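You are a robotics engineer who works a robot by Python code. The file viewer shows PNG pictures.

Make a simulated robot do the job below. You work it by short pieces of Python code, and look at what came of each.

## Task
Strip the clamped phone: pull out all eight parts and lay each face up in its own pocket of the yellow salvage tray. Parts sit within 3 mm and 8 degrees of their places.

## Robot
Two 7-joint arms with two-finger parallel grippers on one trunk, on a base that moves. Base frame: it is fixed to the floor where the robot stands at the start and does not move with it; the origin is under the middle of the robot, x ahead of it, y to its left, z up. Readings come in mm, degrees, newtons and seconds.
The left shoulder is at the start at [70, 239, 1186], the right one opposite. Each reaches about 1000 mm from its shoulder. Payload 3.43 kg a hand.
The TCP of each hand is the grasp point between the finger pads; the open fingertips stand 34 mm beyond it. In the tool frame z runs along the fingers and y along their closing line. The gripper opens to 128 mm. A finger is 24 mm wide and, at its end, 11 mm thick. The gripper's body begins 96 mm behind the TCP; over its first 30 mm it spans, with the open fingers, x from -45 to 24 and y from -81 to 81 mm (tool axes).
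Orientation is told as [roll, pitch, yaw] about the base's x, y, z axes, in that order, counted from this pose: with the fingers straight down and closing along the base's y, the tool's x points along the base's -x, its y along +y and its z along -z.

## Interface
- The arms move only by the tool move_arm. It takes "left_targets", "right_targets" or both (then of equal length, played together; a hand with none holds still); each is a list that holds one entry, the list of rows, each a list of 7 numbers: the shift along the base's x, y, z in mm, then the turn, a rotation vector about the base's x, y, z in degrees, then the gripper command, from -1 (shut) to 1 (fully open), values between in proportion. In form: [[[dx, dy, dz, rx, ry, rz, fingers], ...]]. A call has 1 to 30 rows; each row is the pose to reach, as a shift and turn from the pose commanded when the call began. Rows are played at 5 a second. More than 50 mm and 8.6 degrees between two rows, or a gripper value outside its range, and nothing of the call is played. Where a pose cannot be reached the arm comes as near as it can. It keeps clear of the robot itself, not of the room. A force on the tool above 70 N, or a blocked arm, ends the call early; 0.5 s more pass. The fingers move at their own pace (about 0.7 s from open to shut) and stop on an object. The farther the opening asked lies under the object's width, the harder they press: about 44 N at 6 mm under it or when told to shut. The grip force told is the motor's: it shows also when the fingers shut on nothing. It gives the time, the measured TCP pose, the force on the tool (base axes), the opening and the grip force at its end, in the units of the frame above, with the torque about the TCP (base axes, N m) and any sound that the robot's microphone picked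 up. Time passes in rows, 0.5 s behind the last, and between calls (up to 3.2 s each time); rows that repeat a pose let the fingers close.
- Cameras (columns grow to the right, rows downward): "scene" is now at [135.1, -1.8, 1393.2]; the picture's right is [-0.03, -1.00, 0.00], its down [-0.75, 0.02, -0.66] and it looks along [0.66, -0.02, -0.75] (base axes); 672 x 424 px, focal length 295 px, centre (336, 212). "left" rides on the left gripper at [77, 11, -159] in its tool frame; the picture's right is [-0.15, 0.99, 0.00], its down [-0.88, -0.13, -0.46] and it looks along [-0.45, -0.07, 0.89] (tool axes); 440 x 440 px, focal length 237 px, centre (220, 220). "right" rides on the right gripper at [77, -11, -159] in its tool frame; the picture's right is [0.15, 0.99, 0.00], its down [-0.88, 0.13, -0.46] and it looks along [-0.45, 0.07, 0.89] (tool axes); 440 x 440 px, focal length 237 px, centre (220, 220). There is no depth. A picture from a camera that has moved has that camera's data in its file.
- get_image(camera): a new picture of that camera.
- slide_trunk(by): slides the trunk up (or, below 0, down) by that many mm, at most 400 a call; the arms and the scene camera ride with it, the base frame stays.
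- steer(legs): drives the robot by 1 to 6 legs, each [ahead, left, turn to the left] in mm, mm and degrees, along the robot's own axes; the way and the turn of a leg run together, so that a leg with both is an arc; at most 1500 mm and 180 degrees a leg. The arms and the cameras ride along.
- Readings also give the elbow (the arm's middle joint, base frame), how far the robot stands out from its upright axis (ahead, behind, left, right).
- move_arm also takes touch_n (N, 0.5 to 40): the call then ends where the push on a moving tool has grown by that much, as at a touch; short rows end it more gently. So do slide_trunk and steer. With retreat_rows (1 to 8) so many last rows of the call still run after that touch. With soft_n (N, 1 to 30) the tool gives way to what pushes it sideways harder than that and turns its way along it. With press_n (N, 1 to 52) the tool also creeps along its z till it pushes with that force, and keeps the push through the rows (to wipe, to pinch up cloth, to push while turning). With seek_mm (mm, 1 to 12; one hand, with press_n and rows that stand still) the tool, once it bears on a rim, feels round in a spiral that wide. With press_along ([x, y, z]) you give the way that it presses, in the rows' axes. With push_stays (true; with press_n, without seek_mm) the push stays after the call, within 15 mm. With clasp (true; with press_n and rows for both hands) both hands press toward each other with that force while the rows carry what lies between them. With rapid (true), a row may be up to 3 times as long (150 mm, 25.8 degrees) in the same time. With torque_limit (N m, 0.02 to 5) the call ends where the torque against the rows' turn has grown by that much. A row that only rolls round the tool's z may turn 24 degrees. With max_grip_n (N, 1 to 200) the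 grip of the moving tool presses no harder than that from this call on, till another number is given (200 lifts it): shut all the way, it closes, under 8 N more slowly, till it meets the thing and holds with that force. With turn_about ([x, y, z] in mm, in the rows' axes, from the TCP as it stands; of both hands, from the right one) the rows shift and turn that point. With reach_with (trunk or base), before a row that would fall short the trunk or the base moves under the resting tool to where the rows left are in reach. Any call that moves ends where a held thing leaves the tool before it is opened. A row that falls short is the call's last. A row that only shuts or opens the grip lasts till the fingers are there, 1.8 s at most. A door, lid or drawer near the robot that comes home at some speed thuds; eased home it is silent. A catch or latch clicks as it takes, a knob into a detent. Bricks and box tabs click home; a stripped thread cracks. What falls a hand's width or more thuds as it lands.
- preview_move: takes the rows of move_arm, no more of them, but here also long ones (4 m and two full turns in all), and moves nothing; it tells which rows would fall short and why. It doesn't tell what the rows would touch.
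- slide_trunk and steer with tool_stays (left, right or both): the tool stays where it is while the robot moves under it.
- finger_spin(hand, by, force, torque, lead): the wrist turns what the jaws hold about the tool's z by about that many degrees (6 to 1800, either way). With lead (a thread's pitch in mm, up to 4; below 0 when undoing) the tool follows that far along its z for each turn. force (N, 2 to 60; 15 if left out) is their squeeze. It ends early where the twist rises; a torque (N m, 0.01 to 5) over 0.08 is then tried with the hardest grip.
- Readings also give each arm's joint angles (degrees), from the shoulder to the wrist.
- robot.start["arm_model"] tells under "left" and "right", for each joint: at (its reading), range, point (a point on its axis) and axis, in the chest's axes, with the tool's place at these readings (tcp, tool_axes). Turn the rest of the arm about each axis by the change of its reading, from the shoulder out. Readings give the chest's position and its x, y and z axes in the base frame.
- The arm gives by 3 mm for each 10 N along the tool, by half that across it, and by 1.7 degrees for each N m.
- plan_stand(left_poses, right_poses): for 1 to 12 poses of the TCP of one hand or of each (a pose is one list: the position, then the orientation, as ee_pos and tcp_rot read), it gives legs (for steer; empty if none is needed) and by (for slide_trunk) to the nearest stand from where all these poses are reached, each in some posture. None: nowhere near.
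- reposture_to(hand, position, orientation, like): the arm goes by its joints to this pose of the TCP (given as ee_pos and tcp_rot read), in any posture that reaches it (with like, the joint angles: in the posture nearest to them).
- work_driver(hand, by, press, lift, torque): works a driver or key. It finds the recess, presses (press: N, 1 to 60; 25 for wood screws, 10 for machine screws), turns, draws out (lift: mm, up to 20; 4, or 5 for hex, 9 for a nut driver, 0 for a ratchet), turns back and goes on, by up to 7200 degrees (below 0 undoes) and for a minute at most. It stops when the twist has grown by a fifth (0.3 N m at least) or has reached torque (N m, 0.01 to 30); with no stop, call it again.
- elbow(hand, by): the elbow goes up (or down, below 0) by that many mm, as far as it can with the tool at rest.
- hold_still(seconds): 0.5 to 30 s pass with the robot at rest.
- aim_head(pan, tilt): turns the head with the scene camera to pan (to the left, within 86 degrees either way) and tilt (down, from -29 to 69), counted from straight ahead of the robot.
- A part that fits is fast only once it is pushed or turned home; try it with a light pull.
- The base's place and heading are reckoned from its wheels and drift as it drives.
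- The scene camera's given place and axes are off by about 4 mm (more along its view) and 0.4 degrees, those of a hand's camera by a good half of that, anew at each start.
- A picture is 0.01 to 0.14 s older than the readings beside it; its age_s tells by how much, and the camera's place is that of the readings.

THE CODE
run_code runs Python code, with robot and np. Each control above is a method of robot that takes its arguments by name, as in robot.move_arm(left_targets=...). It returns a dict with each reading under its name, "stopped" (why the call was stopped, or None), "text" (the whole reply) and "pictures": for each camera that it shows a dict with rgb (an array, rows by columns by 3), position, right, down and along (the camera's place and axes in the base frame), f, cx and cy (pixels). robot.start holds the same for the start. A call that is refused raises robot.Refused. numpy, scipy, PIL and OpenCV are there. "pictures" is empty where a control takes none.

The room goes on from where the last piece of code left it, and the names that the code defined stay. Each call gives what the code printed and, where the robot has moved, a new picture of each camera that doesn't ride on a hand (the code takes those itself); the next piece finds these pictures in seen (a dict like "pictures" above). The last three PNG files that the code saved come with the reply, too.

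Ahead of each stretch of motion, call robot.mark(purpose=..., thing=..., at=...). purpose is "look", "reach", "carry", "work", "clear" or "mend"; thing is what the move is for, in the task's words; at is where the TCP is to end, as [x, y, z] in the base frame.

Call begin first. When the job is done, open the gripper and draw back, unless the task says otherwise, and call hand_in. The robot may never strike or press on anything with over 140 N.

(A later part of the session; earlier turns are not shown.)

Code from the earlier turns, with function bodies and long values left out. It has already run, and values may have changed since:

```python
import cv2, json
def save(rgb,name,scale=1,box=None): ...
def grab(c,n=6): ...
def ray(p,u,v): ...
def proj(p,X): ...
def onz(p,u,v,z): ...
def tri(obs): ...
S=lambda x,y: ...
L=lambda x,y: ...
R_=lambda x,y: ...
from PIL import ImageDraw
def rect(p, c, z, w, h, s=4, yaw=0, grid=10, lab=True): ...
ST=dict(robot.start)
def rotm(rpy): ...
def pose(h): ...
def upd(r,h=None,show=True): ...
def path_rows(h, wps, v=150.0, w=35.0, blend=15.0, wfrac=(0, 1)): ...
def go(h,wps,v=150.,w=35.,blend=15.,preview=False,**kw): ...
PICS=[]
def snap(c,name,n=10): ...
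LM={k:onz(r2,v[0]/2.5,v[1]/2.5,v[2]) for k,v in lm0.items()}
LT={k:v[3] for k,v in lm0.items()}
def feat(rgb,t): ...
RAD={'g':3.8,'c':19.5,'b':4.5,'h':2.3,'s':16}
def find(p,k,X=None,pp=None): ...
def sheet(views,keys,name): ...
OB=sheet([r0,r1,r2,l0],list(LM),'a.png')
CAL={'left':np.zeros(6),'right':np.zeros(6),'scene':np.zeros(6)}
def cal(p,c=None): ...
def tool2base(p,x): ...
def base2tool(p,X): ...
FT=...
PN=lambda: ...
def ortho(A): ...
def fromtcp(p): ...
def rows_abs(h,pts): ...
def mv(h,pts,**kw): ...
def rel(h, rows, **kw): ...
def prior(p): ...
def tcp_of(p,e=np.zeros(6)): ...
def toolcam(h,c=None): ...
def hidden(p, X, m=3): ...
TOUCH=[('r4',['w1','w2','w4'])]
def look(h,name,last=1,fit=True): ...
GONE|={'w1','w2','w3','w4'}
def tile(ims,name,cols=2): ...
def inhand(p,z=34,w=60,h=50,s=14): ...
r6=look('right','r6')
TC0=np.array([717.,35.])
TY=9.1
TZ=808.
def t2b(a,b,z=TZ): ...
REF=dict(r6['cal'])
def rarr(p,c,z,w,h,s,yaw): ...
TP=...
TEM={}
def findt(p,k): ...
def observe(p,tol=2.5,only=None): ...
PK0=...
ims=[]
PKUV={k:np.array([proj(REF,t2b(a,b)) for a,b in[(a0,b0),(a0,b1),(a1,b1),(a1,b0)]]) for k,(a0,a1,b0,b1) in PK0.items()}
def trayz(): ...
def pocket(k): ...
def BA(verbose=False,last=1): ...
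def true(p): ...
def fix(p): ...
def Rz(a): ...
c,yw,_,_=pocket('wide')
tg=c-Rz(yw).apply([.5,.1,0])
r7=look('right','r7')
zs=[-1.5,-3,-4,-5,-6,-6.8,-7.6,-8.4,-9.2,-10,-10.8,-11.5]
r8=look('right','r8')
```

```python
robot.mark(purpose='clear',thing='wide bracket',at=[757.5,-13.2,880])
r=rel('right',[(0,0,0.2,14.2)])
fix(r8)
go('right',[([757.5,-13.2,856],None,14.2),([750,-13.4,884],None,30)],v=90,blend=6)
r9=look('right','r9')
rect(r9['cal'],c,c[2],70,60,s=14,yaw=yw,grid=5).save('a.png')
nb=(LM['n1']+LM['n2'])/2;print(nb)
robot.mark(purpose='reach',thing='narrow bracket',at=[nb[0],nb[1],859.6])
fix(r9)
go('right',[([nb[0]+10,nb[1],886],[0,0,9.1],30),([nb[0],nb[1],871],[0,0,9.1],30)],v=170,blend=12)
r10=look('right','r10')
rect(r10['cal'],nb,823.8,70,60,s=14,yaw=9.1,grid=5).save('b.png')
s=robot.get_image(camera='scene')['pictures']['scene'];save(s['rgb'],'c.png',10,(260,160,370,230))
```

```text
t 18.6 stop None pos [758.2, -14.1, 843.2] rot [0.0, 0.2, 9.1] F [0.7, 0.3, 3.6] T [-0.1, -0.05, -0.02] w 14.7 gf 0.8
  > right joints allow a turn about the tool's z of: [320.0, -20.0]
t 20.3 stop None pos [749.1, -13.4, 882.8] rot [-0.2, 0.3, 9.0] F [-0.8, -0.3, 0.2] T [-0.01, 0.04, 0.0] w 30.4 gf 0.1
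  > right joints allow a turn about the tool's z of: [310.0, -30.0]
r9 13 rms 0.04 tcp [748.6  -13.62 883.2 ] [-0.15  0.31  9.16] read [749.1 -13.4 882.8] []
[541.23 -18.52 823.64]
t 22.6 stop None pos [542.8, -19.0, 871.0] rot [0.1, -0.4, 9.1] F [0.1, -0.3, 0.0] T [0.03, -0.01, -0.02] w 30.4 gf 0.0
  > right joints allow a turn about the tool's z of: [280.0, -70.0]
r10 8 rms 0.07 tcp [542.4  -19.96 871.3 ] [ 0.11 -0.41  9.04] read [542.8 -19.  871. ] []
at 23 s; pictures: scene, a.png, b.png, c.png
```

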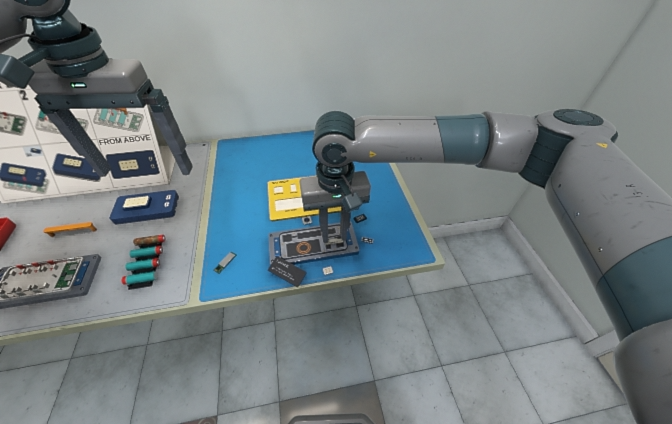

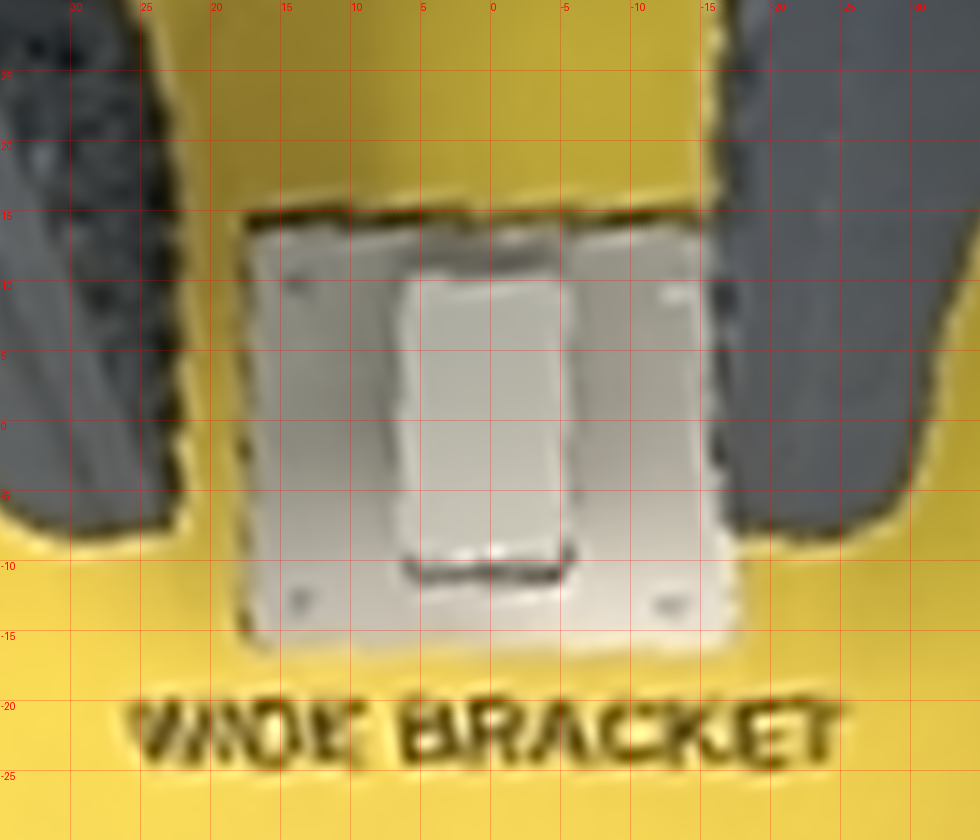

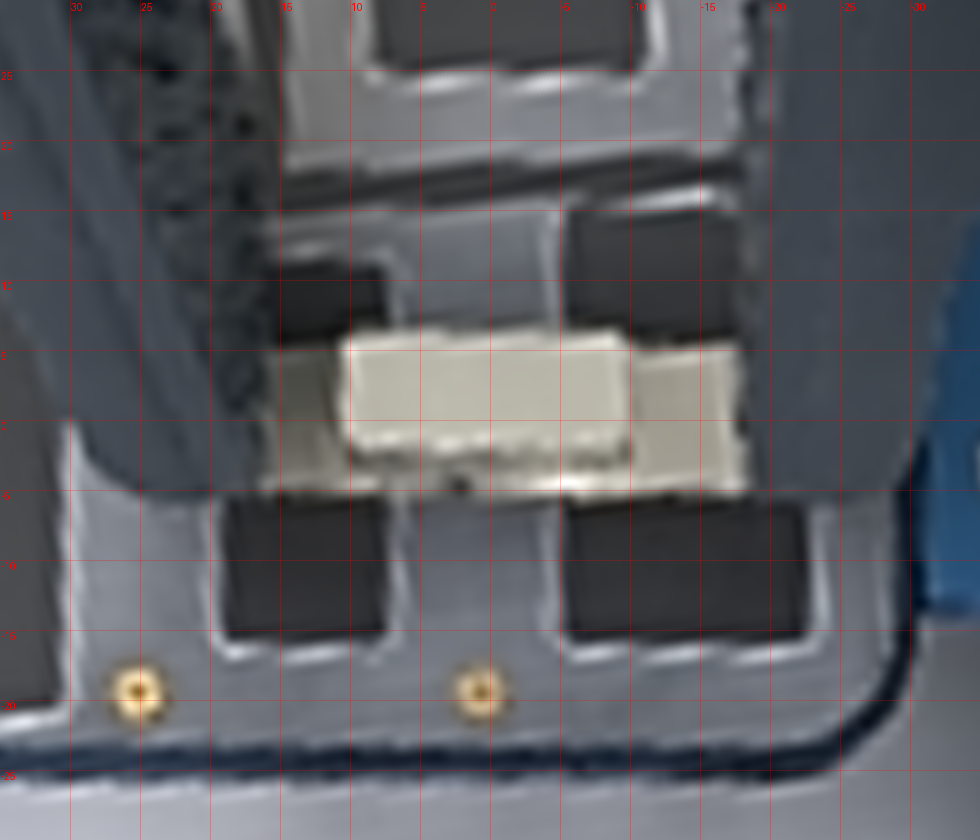

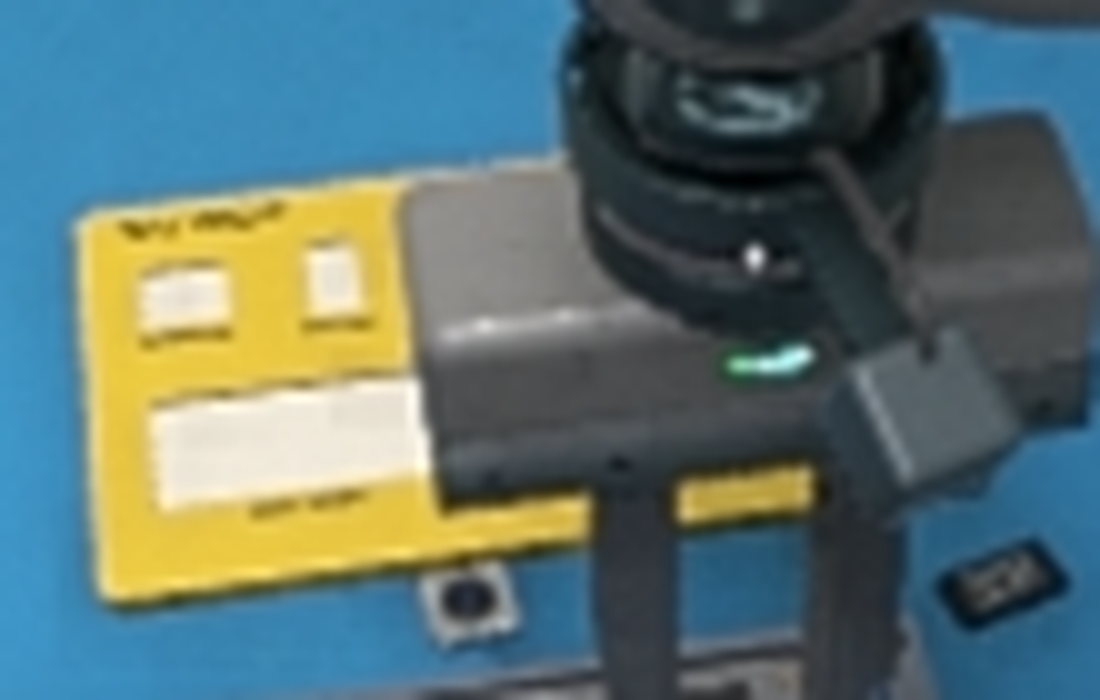

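```python
fix(r10)
go('right',[([nb[0],nb[1],859.3],[0,0,9.1],30)],v=25)
r11=look('right','r11')
t,_=true(r11)
dz=float(np.clip(859.2-t[2],-1.5,1.5));print('dz',dz)
robot.mark(purpose='work',thing='narrow bracket',at=[nb[0],nb[1],881])
r=rel('right',[(0,0,dz if abs(dz)>.5 else 0,0)],max_grip_n=35)
if 16<r['right_gripper_width']<23:
    GONE|={'n1','n2'}
    r=rel('right',[(0,0,z,0) for z in [1,2.5,4.5,7,11,16,22]])
r12=look('right','r12')
rect(inhand(r12),(0,0),-35.5,70,50,s=14,grid=5).save('c.png')
```

```text
t 24.1 stop None pos [542.6, -18.0, 859.2] rot [0.2, 0.3, 9.0] F [-0.2, 0.5, 0.7] T [0.02, -0.01, -0.03] w 30.4 gf 0.2
  > right joints allow a turn about the tool's z of: [280.0, -70.0]
r11 7 rms 0.05 tcp [541.34 -17.73 859.4 ] [0.25 0.35 9.01] read [542.6 -18.  859.2] []
dz -0.19690771637351645
t 24.8 stop None pos [541.6, -17.3, 859.6] rot [-0.1, 0.3, 9.0] F [-0.1, -2.5, 0.2] T [-0.05, -0.03, 0.0] w 18.6 gf 33.8
  > right joints allow a turn about the tool's z of: [280.0, -70.0]
t 26.7 stop None pos [542.5, -18.0, 881.4] rot [0.0, 0.3, 9.0] F [-0.7, 0.1, 0.7] T [-0.03, -0.03, 0.0] w 18.6 gf 33.7
  > right joints allow a turn about the tool's z of: [280.0, -60.0]
  > heard: pop
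r12 8 rms 0.04 tcp [542.11 -17.97 881.78] [-0.    0.38  8.97] read [542.5 -18.  881.4] []
at 27 s; pictures: scene, c.png
```

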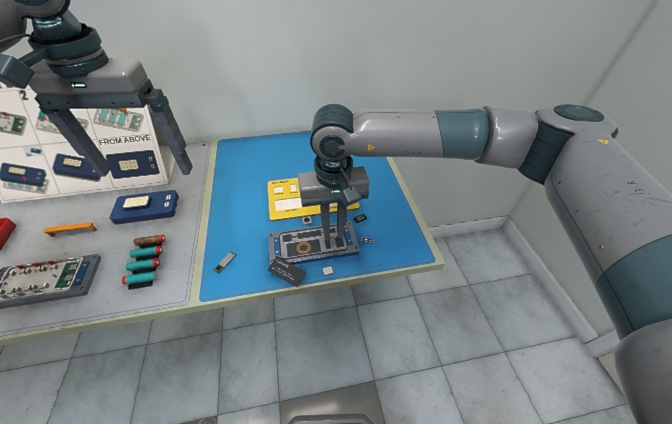

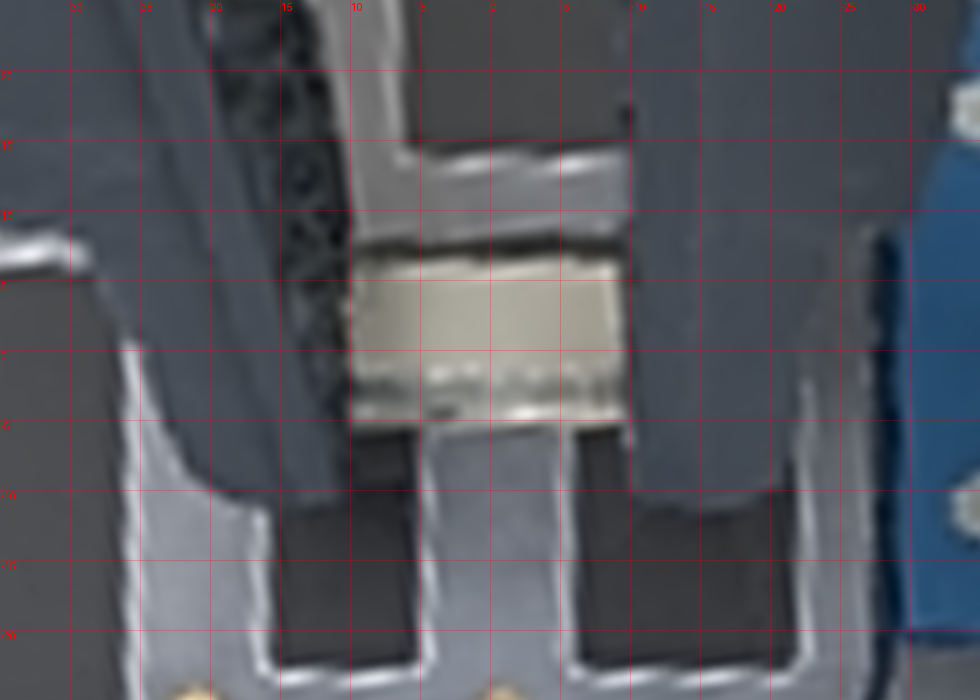

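```python
def aim(k,off,dyaw=0):
    c,yw,_,_=pocket(k);yw+=dyaw
    return c-Rz(yw).apply([off[0],off[1],0]),yw
def tip(p):
    t,r=true(p);return t+rotm(r).apply([0,0,-34]),r
tg,yw=aim('narrow',(0.1,0));print(tg,yw)
robot.mark(purpose='carry',thing='narrow bracket',at=[tg[0],tg[1],843.5])
fix(r12)
go('right',[([tg[0]-8,tg[1],880],[0,0,yw],0),([tg[0],tg[1],868],None,0),([tg[0],tg[1],851],None,0)],v=130,blend=10)
r13=look('right','r13');print(tip(r13)[0]-tg)
c=pocket('narrow')[0]
rect(r13['cal'],c,c[2],70,50,s=14,yaw=yw,grid=5).save('b.png')
```

```text
[674.17 -20.35 809.17] 9.180016209089949
t 28.6 stop None pos [673.6, -19.9, 851.3] rot [0.1, 0.0, 9.1] F [-0.2, 0.2, -0.8] T [0.0, 0.02, -0.04] w 18.6 gf 33.4
  > right joints allow a turn about the tool's z of: [310.0, -40.0]
r13 7 rms 0.14 tcp [673.64 -20.14 852.08] [ 0.09 -0.04  9.02] read [673.6 -19.9 851.3] []
[-0.52  0.27  8.91]
at 29 s; pictures: scene, b.png
```

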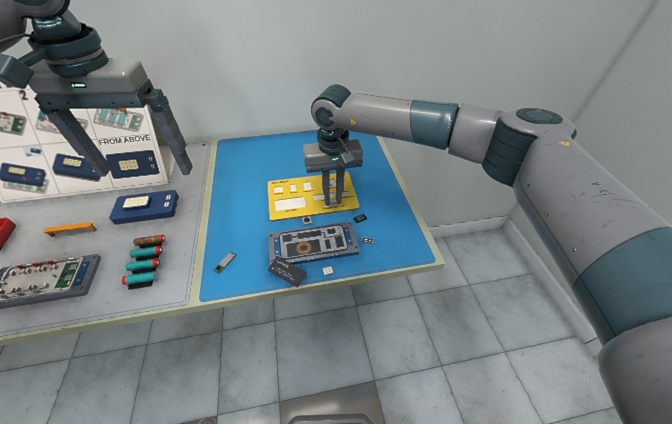

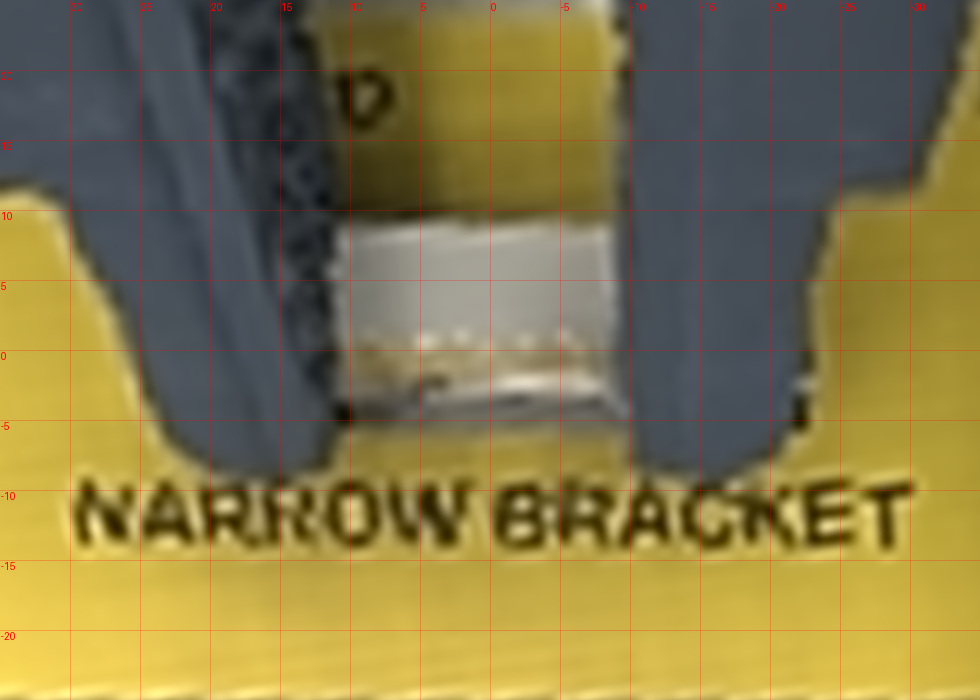

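```python
zs=[-2,-4,-5.5,-6.8,-7.8,-8.6,-9.4,-10.2,-11,-11.8]
r=rel('right',[(.9,-.2,z,0) for z in zs],touch_n=2)
r14=look('right','r14');print(tip(r14)[0]-aim('narrow',(.1,0))[0])
rect(r14['cal'],c,c[2],70,50,s=14,yaw=yw,grid=5).save('b.png')
```

```text
t 30.3 stop stopped in row 6 (right hand): the force on the tool changed by as much as was asked; the commanded pose now lies on the row's line, as far along as the tool got pos [676.0, -20.0, 845.0] rot [0.2, 0.0, 9.0] F [-0.3, 1.0, -0.3] T [-0.01, 0.01, -0.03] w 18.6 gf 33.9
  > right joints allow a turn about the tool's z of: [310.0, -40.0]
  > stopped in row 6 (right hand): the force on the tool changed by as much as was asked; the commanded pose now lies on the row's line, as far along as the tool got
r14 7 rms 0.17 tcp [674.8  -19.79 844.79] [0.13 0.03 9.01] read [676. -20. 845.] []
[0.59 0.61 1.45]
at 30 s; pictures: scene, b.png
```

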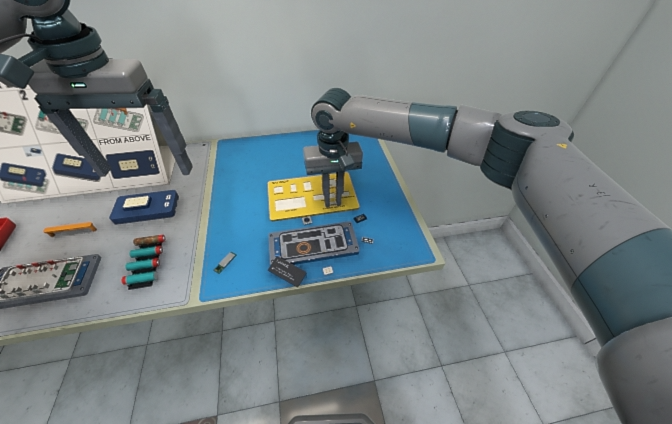

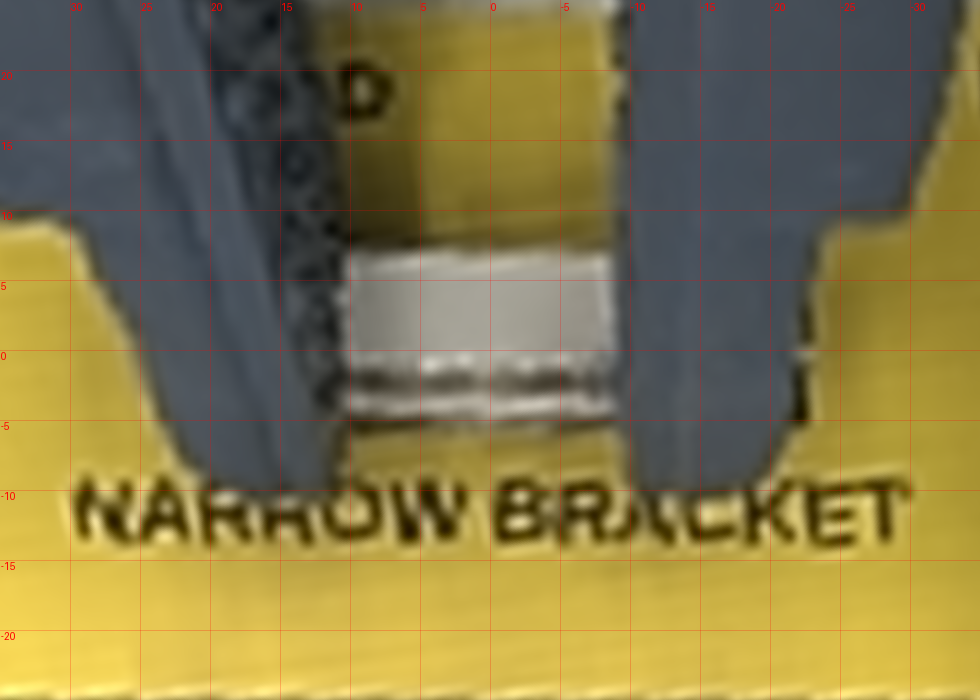

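```python
r=rel('right',[(-.5,-.6,z,0) for z in [-.4,-1,-1.6,-2.2,-2.8,-3.4]],touch_n=2.5)
r15=look('right','r15');print(tip(r15)[0]-aim('narrow',(.1,0))[0])
rect(r15['cal'],c,c[2],70,50,s=14,yaw=yw,grid=5).save('b.png')
```

```text
t 32.0 stop stopped in row 6 (right hand): the force on the tool changed by as much as was asked; the commanded pose now lies on the row's line, as far along as the tool got pos [675.1, -20.9, 843.2] rot [0.2, 0.0, 9.1] F [0.1, 1.1, -0.4] T [-0.03, -0.03, 0.0] w 18.6 gf 33.4
  > right joints allow a turn about the tool's z of: [310.0, -40.0]
  > stopped in row 6 (right hand): the force on the tool changed by as much as was asked; the commanded pose now lies on the row's line, as far along as the tool got
r15 6 rms 0.14 tcp [674.03 -20.62 843.12] [0.18 0.03 9.02] read [675.1 -20.9 843.2] []
[-0.25 -0.14 -0.23]
at 32 s; pictures: scene, b.png
```

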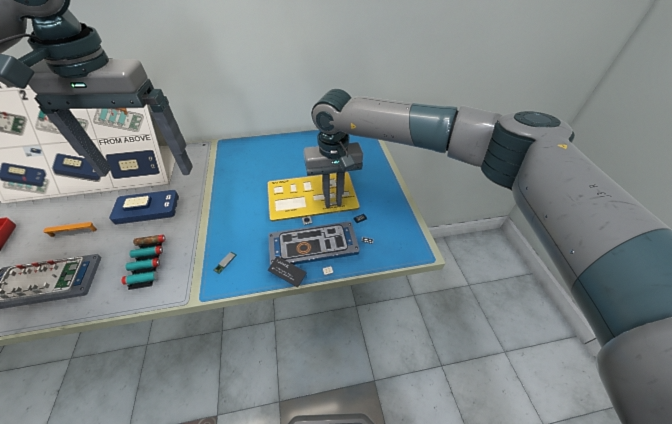

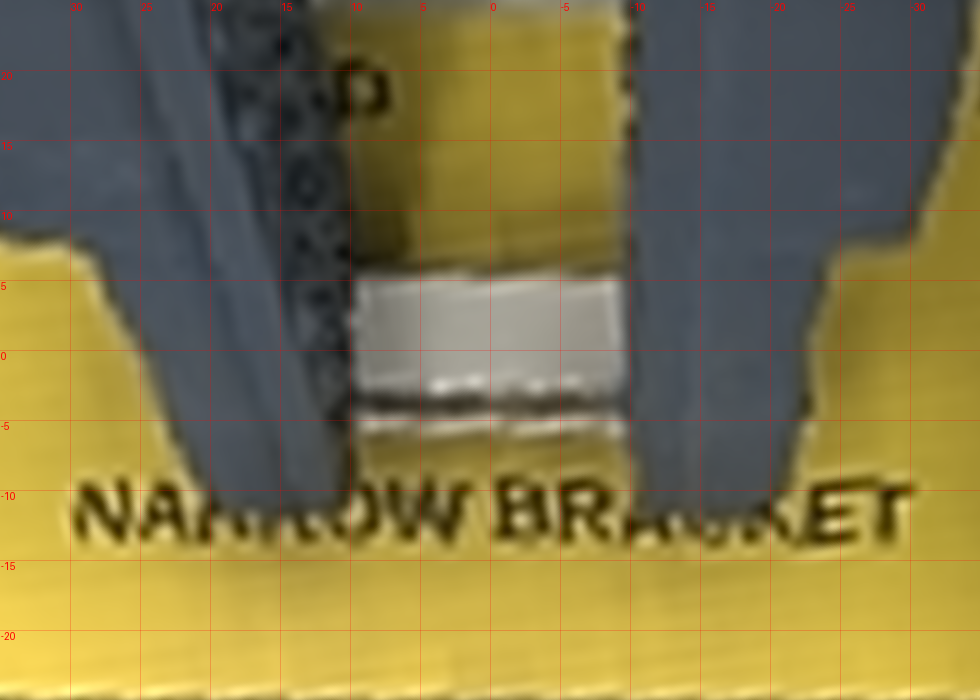

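```python
PART={'sim':dict(c=[475.1,-3.9,806.4],yaw=17,a=16,b=20),
'motor':dict(c=[556.5,-102,806.5],yaw=-19,a=12,b=28),
'speaker':dict(c=[626,-91,806.5],yaw=26,a=18,b=32),
'camera':dict(c=[621,47,809],yaw=16,a=22,b=22),
'board':dict(c=[502,228,806],yaw=57,a=18,b=58)}
def corners(P,z=None):
    c=np.array(P['c'],float);R=P.get('R',Rz(P['yaw']))
    return c+R.apply([[sa*P['a']/2,sb*P['b']/2,0 if z is None else z] for sa,sb in[(-1,-1),(-1,1),(1,1),(1,-1)]])
def vis(p,P):
    for X in list(corners(P))+[np.array(P['c'],float)]:
        uv=proj(p['cal'],X)
        if uv.min()<4 or uv.max()>436 or hidden(p,X,2): return False
    return True
def show(P,p,s=8,w=44,h=36):
    im=rect(p['cal'],P['c'],P['c'][2],w,h,s=s,yaw=P['yaw'],grid=0);d=ImageDraw.Draw(im)
    d.rectangle([im.width/2-P['b']/2*s,im.height/2-P['a']/2*s,im.width/2+P['b']/2*s,im.height/2+P['a']/2*s],outline='red');d.text((2,2),p['name'],fill='red');return im
ims=[]
for k in ['sim','motor','speaker','camera']:
    V=[p for p in PICS if p['cam']!='scene' and vis(p,PART[k])];print(k,[p['name'] for p in V])
    V=[V[i] for i in np.round(np.linspace(0,len(V)-1,4)).astype(int)]
    ims+=[show(PART[k],p) for p in V]
tile(ims,'a.png',4)
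V=[p for p in PICS if p['cam']!='scene' and vis(p,PART['board'])];print([p['name'] for p in V])
tile([show(PART['board'],p,w=80,h=40) for p in V[:6]],'b.png',2)
```

```text
sim ['l0', 'r0', 'r1', 'r2', 'r3', 'r4', 'r5', 'r10', 'r11', 'r12']
motor ['l0', 'r0', 'r1', 'r2', 'r3', 'r4', 'r5', 'r10', 'r11', 'r12']
speaker ['l0', 'r0', 'r2', 'r3', 'r4', 'r5', 'r12', 'r13', 'r14', 'r15']
camera ['l0', 'r2', 'r6', 'r7', 'r8', 'r9', 'r13', 'r14', 'r15']
['l0', 'r0', 'r1', 'r2', 'r5']
at 32 s; pictures: a.png, b.png
```

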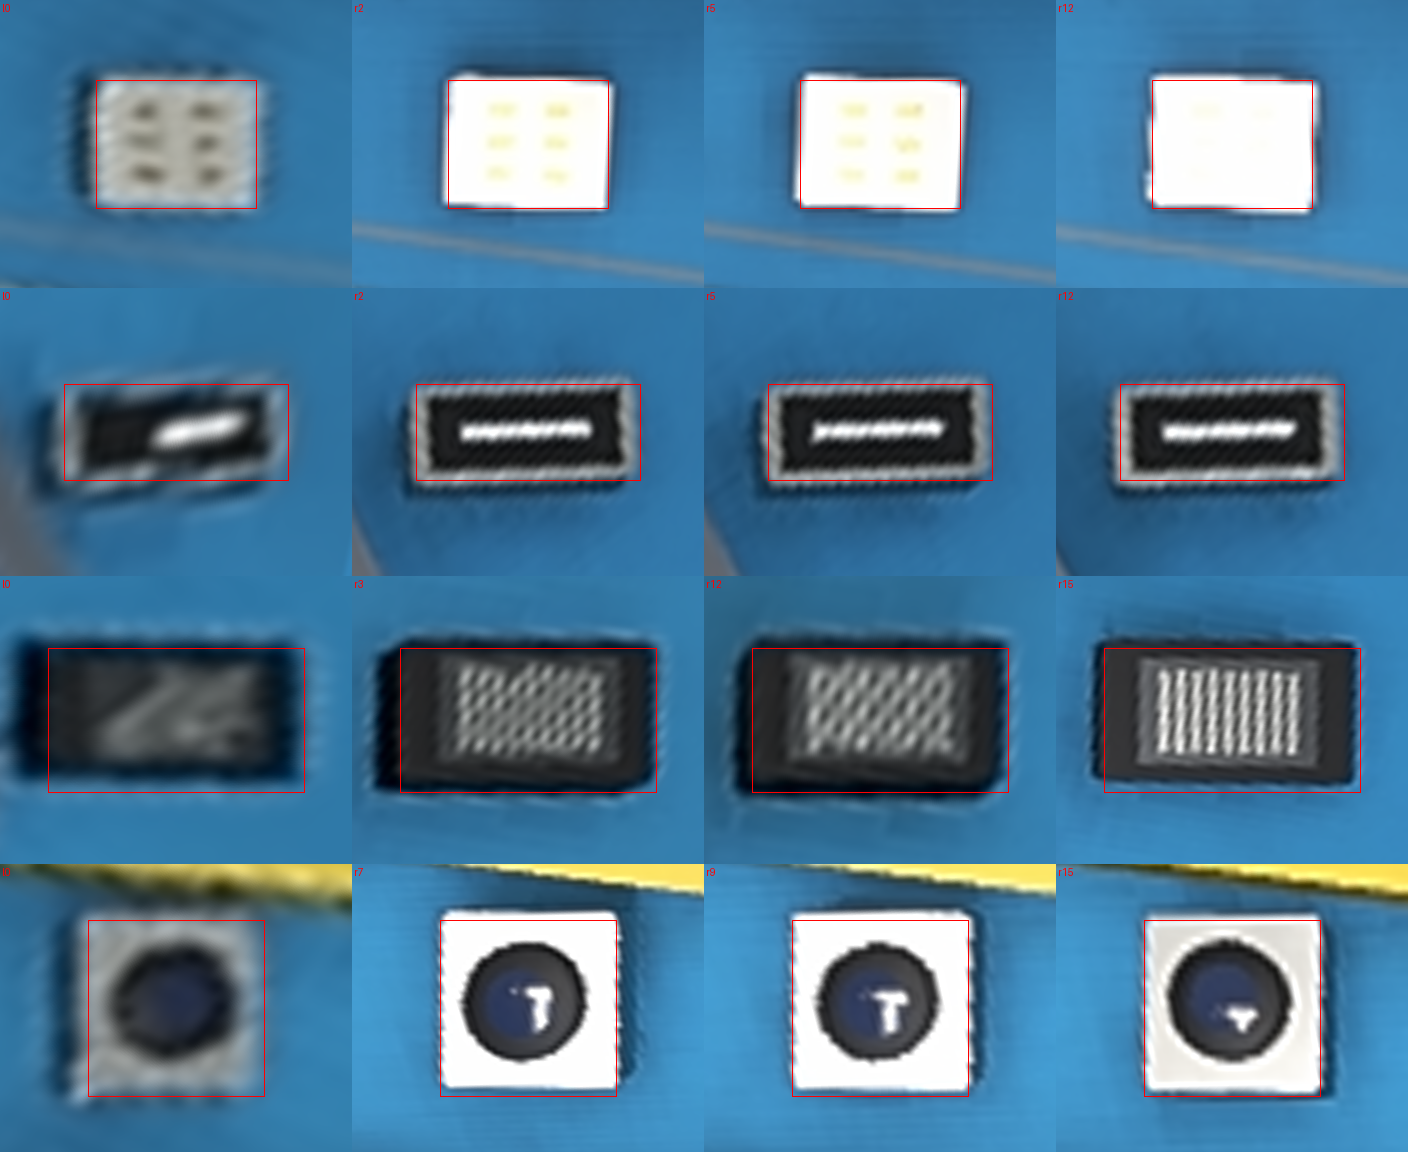

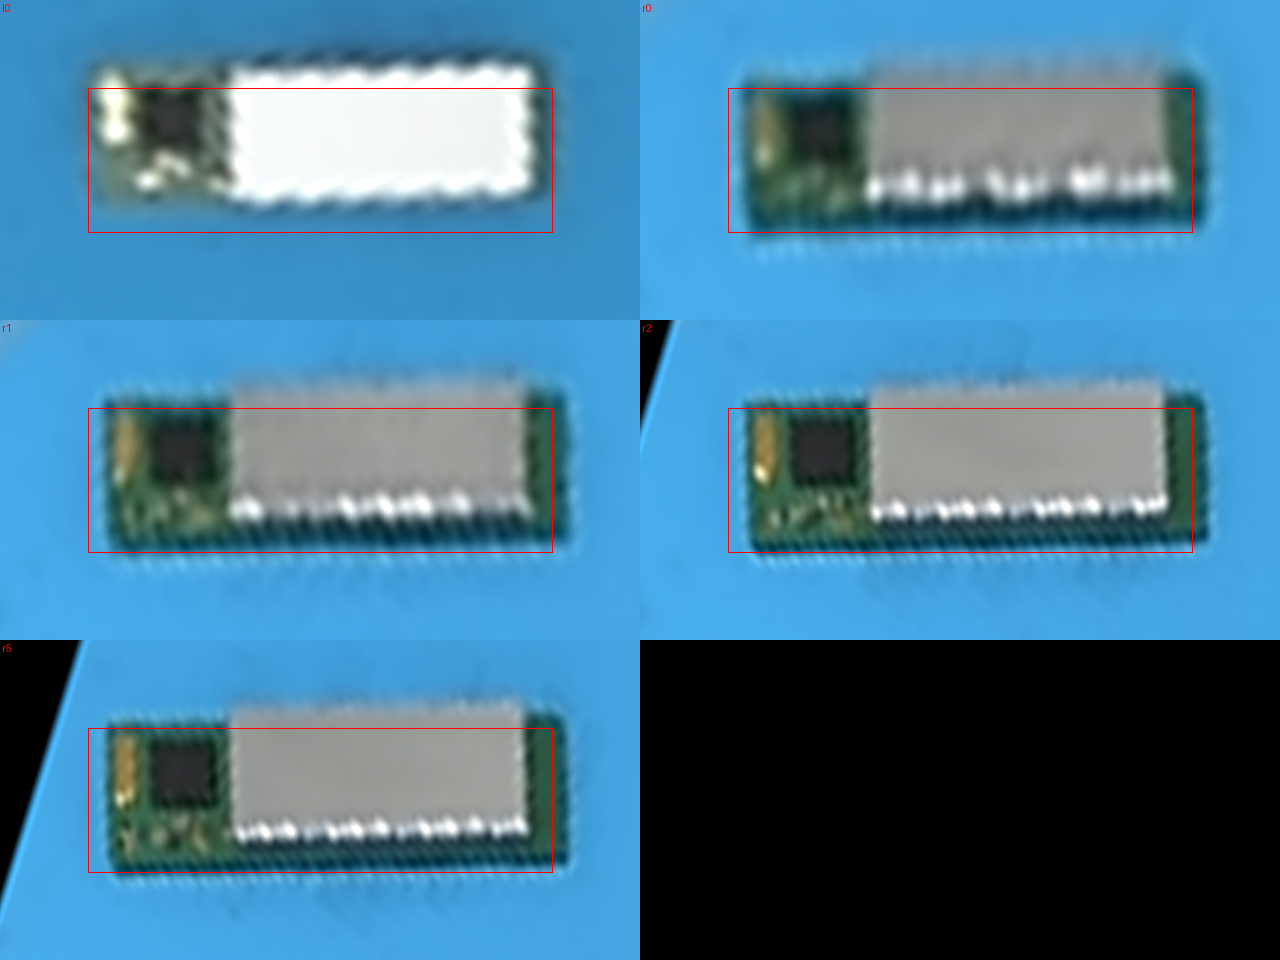

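```python
PART['speaker'].update(c=[626.7,-90.0,806.5],yaw=25)
PART['motor'].update(c=[556.9,-101.6,806.5],yaw=-17.5)
PART['sim'].update(c=[475.3,-3.9,806.4],yaw=15.7)
PART['camera'].update(c=[621.9,47.2,808.5],yaw=15.7)
robot.mark(purpose='clear',thing='narrow bracket',at=[674,-20.6,865])
r=rel('right',[(0,0,0.5,25)])
fix(r15)
robot.mark(purpose='reach',thing='speaker',at=[626.7,-90,837.5])
go('right',[([674,-20.6,864],None,25),([629,-87,868],[0,0,-62],27),([626.7,-90,848],[0,0,-65],27)],v=80,w=40,blend=8)
r16=look('right','r16');BA(True)
save(r16['rgb'],'a.png',2.5)
show(PART['speaker'],r16,s=14,w=60,h=50).save('b.png')
rect(r16['cal'],c,807.2,70,40,s=14,yaw=yw,grid=5).save('c.png')
```

```text
t 32.5 stop None pos [675.1, -21.2, 843.2] rot [0.1, 0.0, 9.1] F [0.7, 1.0, 1.1] T [-0.03, -0.01, 0.02] w 24.7 gf 0.0
  > right joints allow a turn about the tool's z of: [310.0, -40.0]
t 35.7 stop None pos [626.4, -88.1, 848.6] rot [-0.1, -0.4, -64.8] F [-0.1, 0.1, -0.4] T [0.01, -0.07, -0.01] w 27.8 gf 0.0
  > right joints allow a turn about the tool's z of: [230.0, -120.0]
r16 12 rms 0.11 tcp [626.89 -89.1  848.68] [  0.02  -0.47 -64.76] read [626.4 -88.1 848.6] []
L [-0.34  0.08 -0.5   0.    0.   -0.12] [1.07 1.05 0.94 0.12 0.12 0.1 ]
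R [ 1.13 -0.59 -1.03  0.08 -0.13  0.28] [0.25 0.32 0.42 0.07 0.06 0.07]
finger [11.67  0.89 33.93] trayz 809.3856947231442
r16 12 rms 0.11 tcp [626.89 -89.1  848.68] [  0.02  -0.47 -64.76] read [626.4 -88.1 848.6] []
at 36 s; pictures: scene, a.png, b.png, c.png
```

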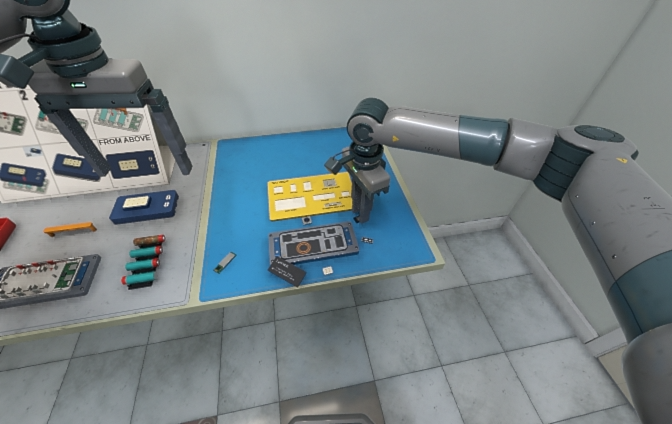

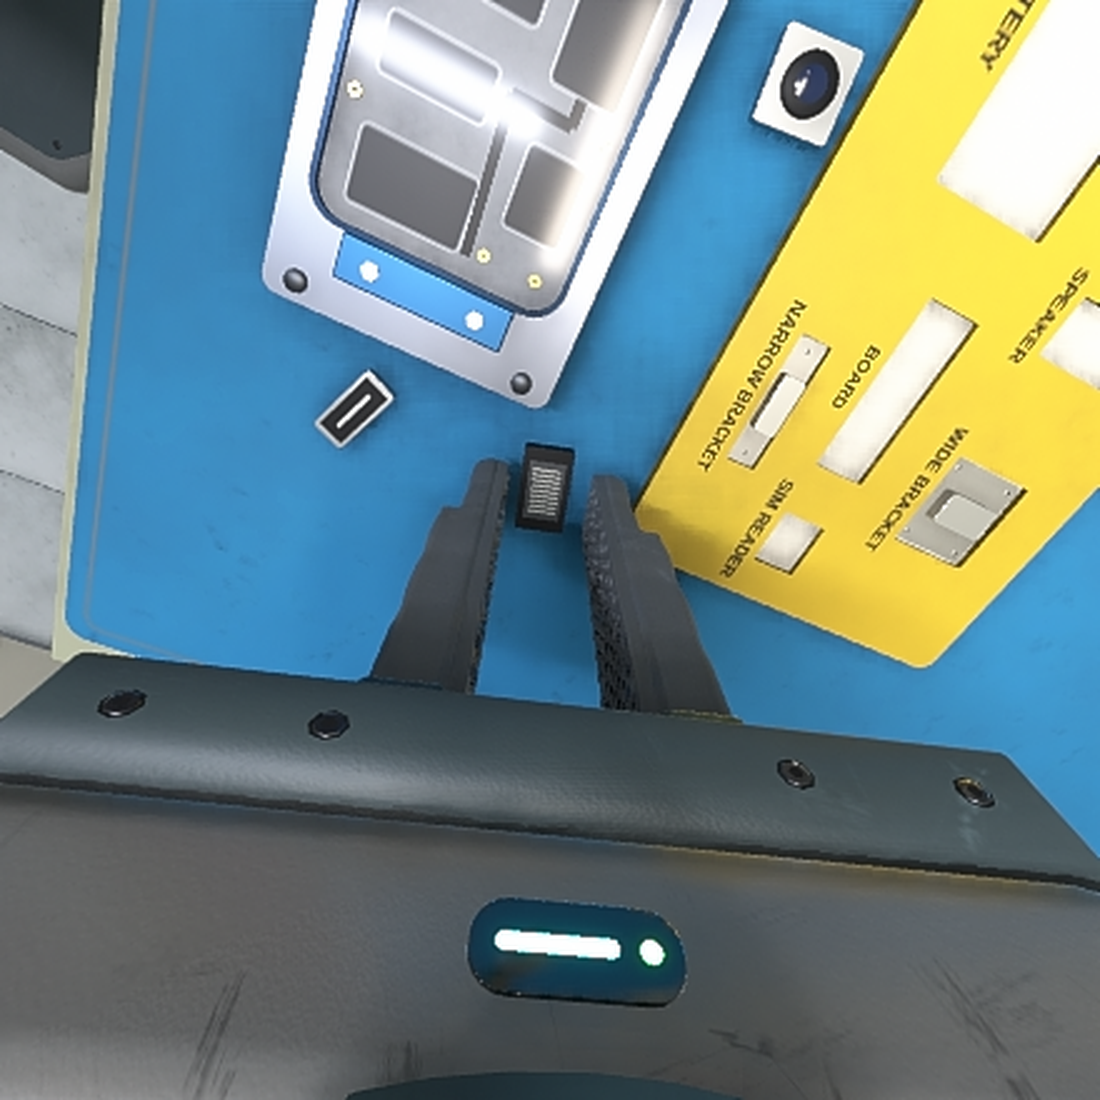

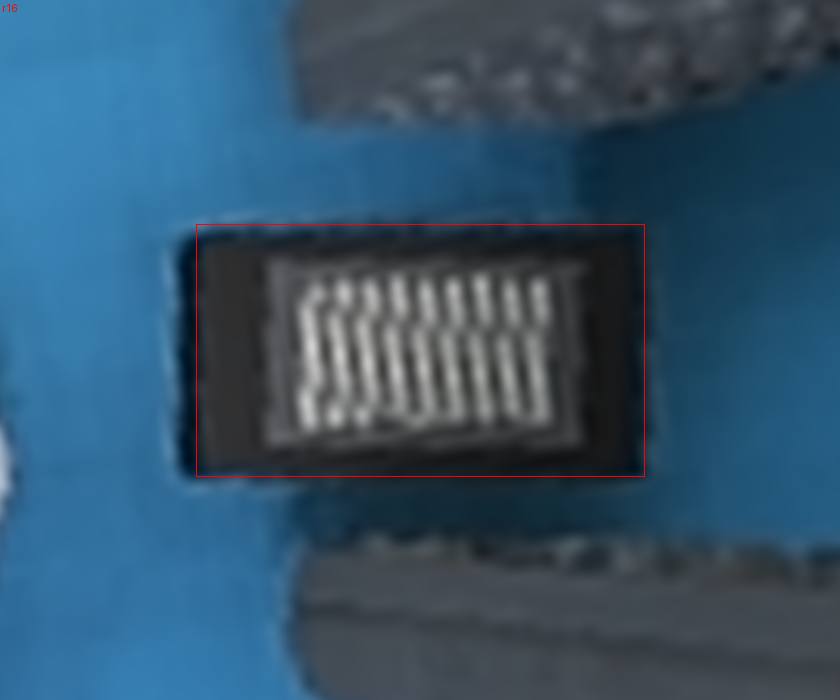

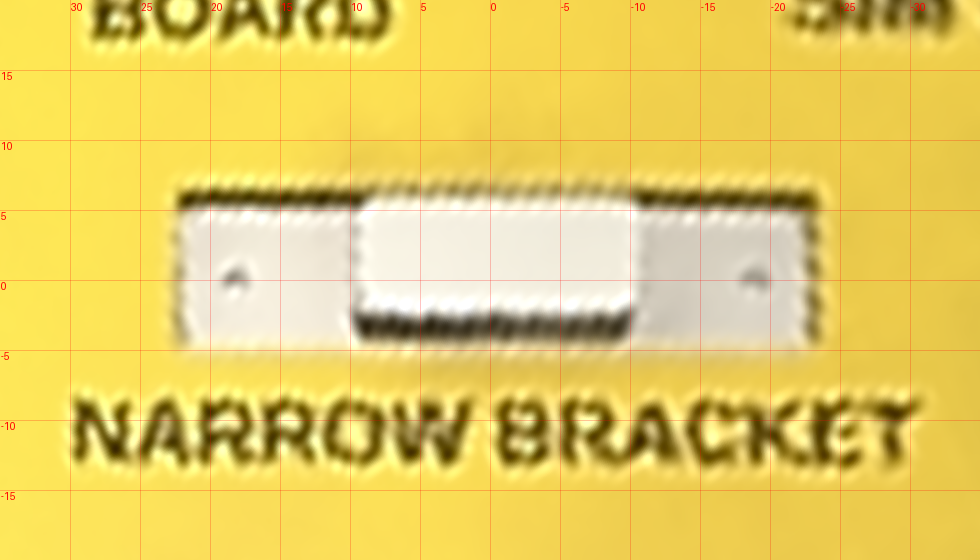

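```python
t,rp=true(r16);tg=np.array([626.7,-90.3,0]);d=tg-t
rv=(Rz(-65)*rotm(rp).inv()).as_rotvec(degrees=True)*.6
zs=[-3,-6,-8.5,-10,-11,-11.8,-12.6,-13.4,-14.2,-15,-15.8,-16.6]
r=rel('right',[(d[0],d[1],z,*rv,27) for z in zs],touch_n=1.5)
r17=look('right','r17');print(tip(r17))
show(PART['speaker'],r17,s=14,w=60,h=50).save('b.png')
```

```text
t 38.2 stop stopped in row 10 (right hand): the force on the tool changed by as much as was asked; the commanded pose now lies on the row's line, as far along as the tool got pos [626.2, -90.1, 835.7] rot [0.0, -0.1, -64.9] F [0.2, 0.7, 0.0] T [0.0, 0.01, -0.01] w 27.8 gf 0.1
  > right joints allow a turn about the tool's z of: [230.0, -120.0]
  > stopped in row 10 (right hand): the force on the tool changed by as much as was asked; the commanded pose now lies on the row's line, as far along as the tool got
r17 12 rms 0.1 tcp [626.36 -90.56 836.46] [ -0.01  -0.03 -64.84] read [626.2 -90.1 835.7] []
(array([626.36, -90.58, 802.46]), array([ -0.01,  -0.03, -64.84]))
at 38 s; pictures: scene, b.png
```

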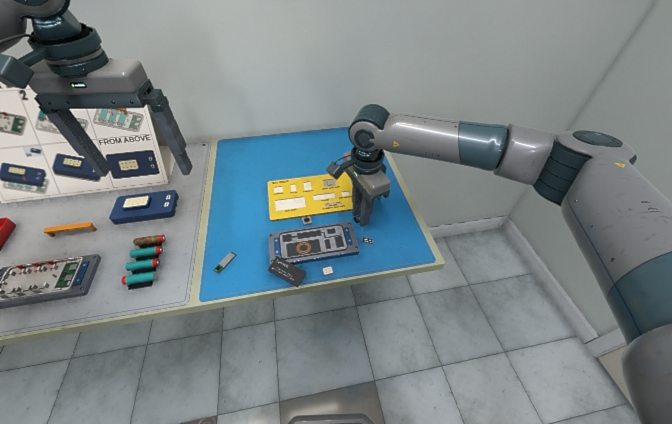

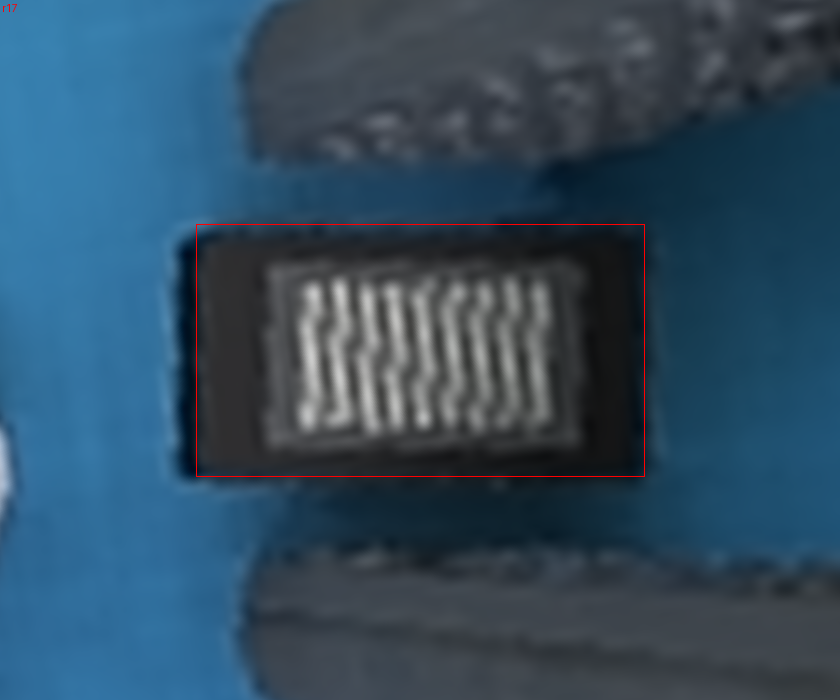

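```python
MZ=802.4
r=rel('right',[(0,0,1.3,25),(0,0,1.3,0)],max_grip_n=12)
r18=look('right','r18');print(tip(r18))
def showin(p,L,W,ztop,off=(0,0),s=14,w=60,h=50):
    im=rect(inhand(p),off,ztop,w,h,s=s,grid=0);d=ImageDraw.Draw(im)
    d.rectangle([im.width/2-W/2*s,im.height/2-L/2*s,im.width/2+W/2*s,im.height/2+L/2*s],outline='red');d.text((2,2),p['name'],fill='red')
    d.line([im.width/2-8,im.height/2,im.width/2+8,im.height/2],fill='red');d.line([im.width/2,im.height/2-8,im.width/2,im.height/2+8],fill='red');return im
zt=806.5-true(r18)[0][2]
tg,yw=aim('speaker',(0,0));print(tg,yw)
if 15<r['right_gripper_width']<20:
    fix(r18);t=true(r18)[0]
    W=[([t[0],t[1],858],None,0),([t[0]+20,t[1]+23,875],[0,0,-53],0),([tg[0]-8,tg[1]-9,875],[0,0,yw-3],0),([tg[0],tg[1],864],[0,0,yw],0),([tg[0],tg[1],850],None,0)]
    go('right',W,v=100,w=40,blend=8,preview=True)
    robot.mark(purpose='carry',thing='speaker',at=[tg[0],tg[1],843.5])
    go('right',W,v=100,w=40,blend=8)
    r19=look('right','r19');print(tip(r19)[0]-tg)
    tile([showin(r18,32,18,zt,w=50),showin(r19,32,18,zt,w=50)],'b.png')
```

```text
t 39.3 stop None pos [626.4, -90.6, 836.7] rot [-0.3, -0.1, -64.8] F [0.0, -0.5, 0.3] T [0.01, 0.04, 0.02] w 17.2 gf 12.4
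  > right joints allow a turn about the tool's z of: [230.0, -120.0]
r18 12 rms 0.07 tcp [626.17 -90.52 837.47] [ -0.17  -0.1  -64.84] read [626.4 -90.6 836.7] []
(array([626.1 , -90.62, 803.47]), array([ -0.17,  -0.1 , -64.84]))
[747.95  49.92 809.44] 9.074508525524404
14 every row is in reach
t 42.5 stop None pos [748.4, 49.7, 850.0] rot [0.2, 0.2, 8.8] F [0.6, 0.3, -0.1] T [0.02, -0.01, -0.02] w 17.1 gf 12.4
  > right joints allow a turn about the tool's z of: [320.0, -20.0]
r19 12 rms 0.03 tcp [748.34  49.9  850.23] [0.23 0.15 8.88] read [748.4  49.7 850. ] []
[0.28 0.1  6.79]
at 43 s; pictures: scene, b.png
```

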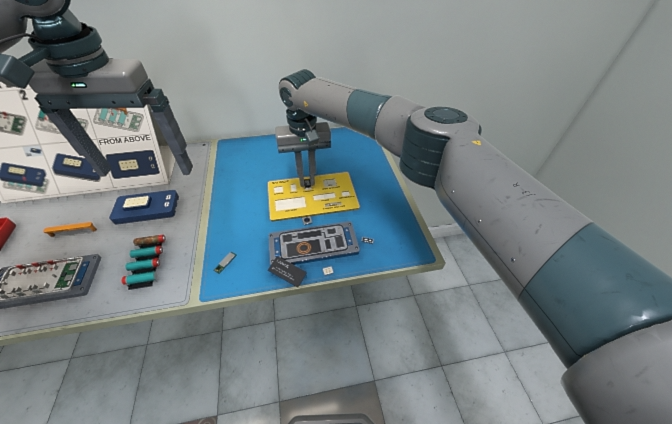

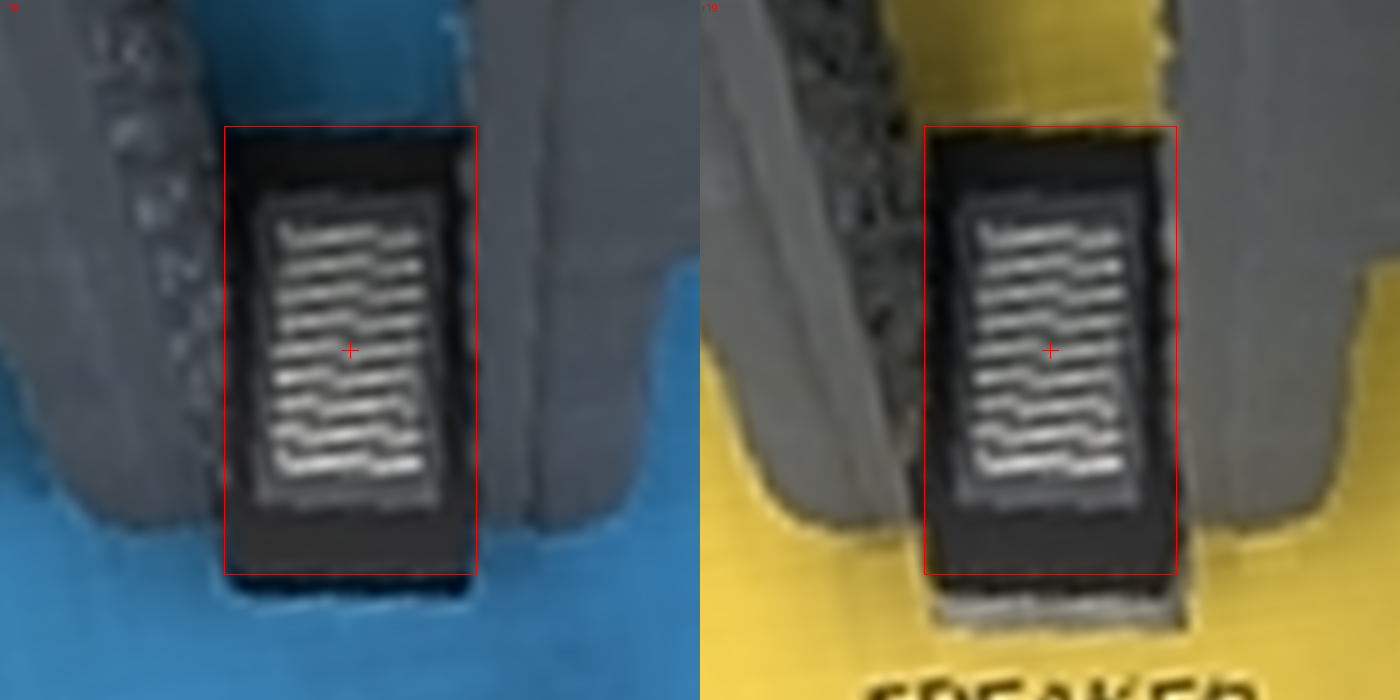

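```python
def setdown(h,p,k,off,name,dyaw=0,extra=2.4,bias=(0,0)):
    tg,yw=aim(k,off,dyaw);t,rp=tip(p);d=tg-t
    H=-d[2];zs=[];z=0
    while z<H+extra:
        z+=2 if H-z>5 else (1.2 if H-z>2.5 else .8);zs.append(-z)
    dy=(yw-rp[2]+180)%360-180
    r=rel(h,[(d[0]+bias[0],d[1]+bias[1],z,0,0,dy,0) for z in zs],touch_n=2)
    q=look(h,name);tg,yw=aim(k,off,dyaw);t,rp=tip(q);print('err',Rz(-TY).apply(t-tg),rp[2]-yw);return q
r20=setdown('right',r19,'speaker',(0,.15),'r20')
c,yw,_,_=pocket('speaker')
tile([showin(r20,32,18,zt,w=50),rect(r20['cal'],c,c[2],50,50,s=14,yaw=yw,grid=5)],'b.png')
```

```text
t 44.6 stop stopped in row 8 (right hand): the force on the tool changed by as much as was asked; the commanded pose now lies on the row's line, as far along as the tool got pos [747.8, 50.2, 841.5] rot [0.1, 0.1, 8.7] F [0.4, -1.0, 1.3] T [-0.04, -0.02, 0.01] w 17.1 gf 12.0
  > right joints allow a turn about the tool's z of: [320.0, -20.0]
  > stopped in row 8 (right hand): the force on the tool changed by as much as was asked; the commanded pose now lies on the row's line, as far along as the tool got
r20 12 rms 0.03 tcp [747.78  49.21 843.09] [0.09 0.07 8.81] read [747.8  50.2 841.5] []
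err [-0.26 -0.4  -0.25] -0.2608124751921963
at 45 s; pictures: scene, b.png
```

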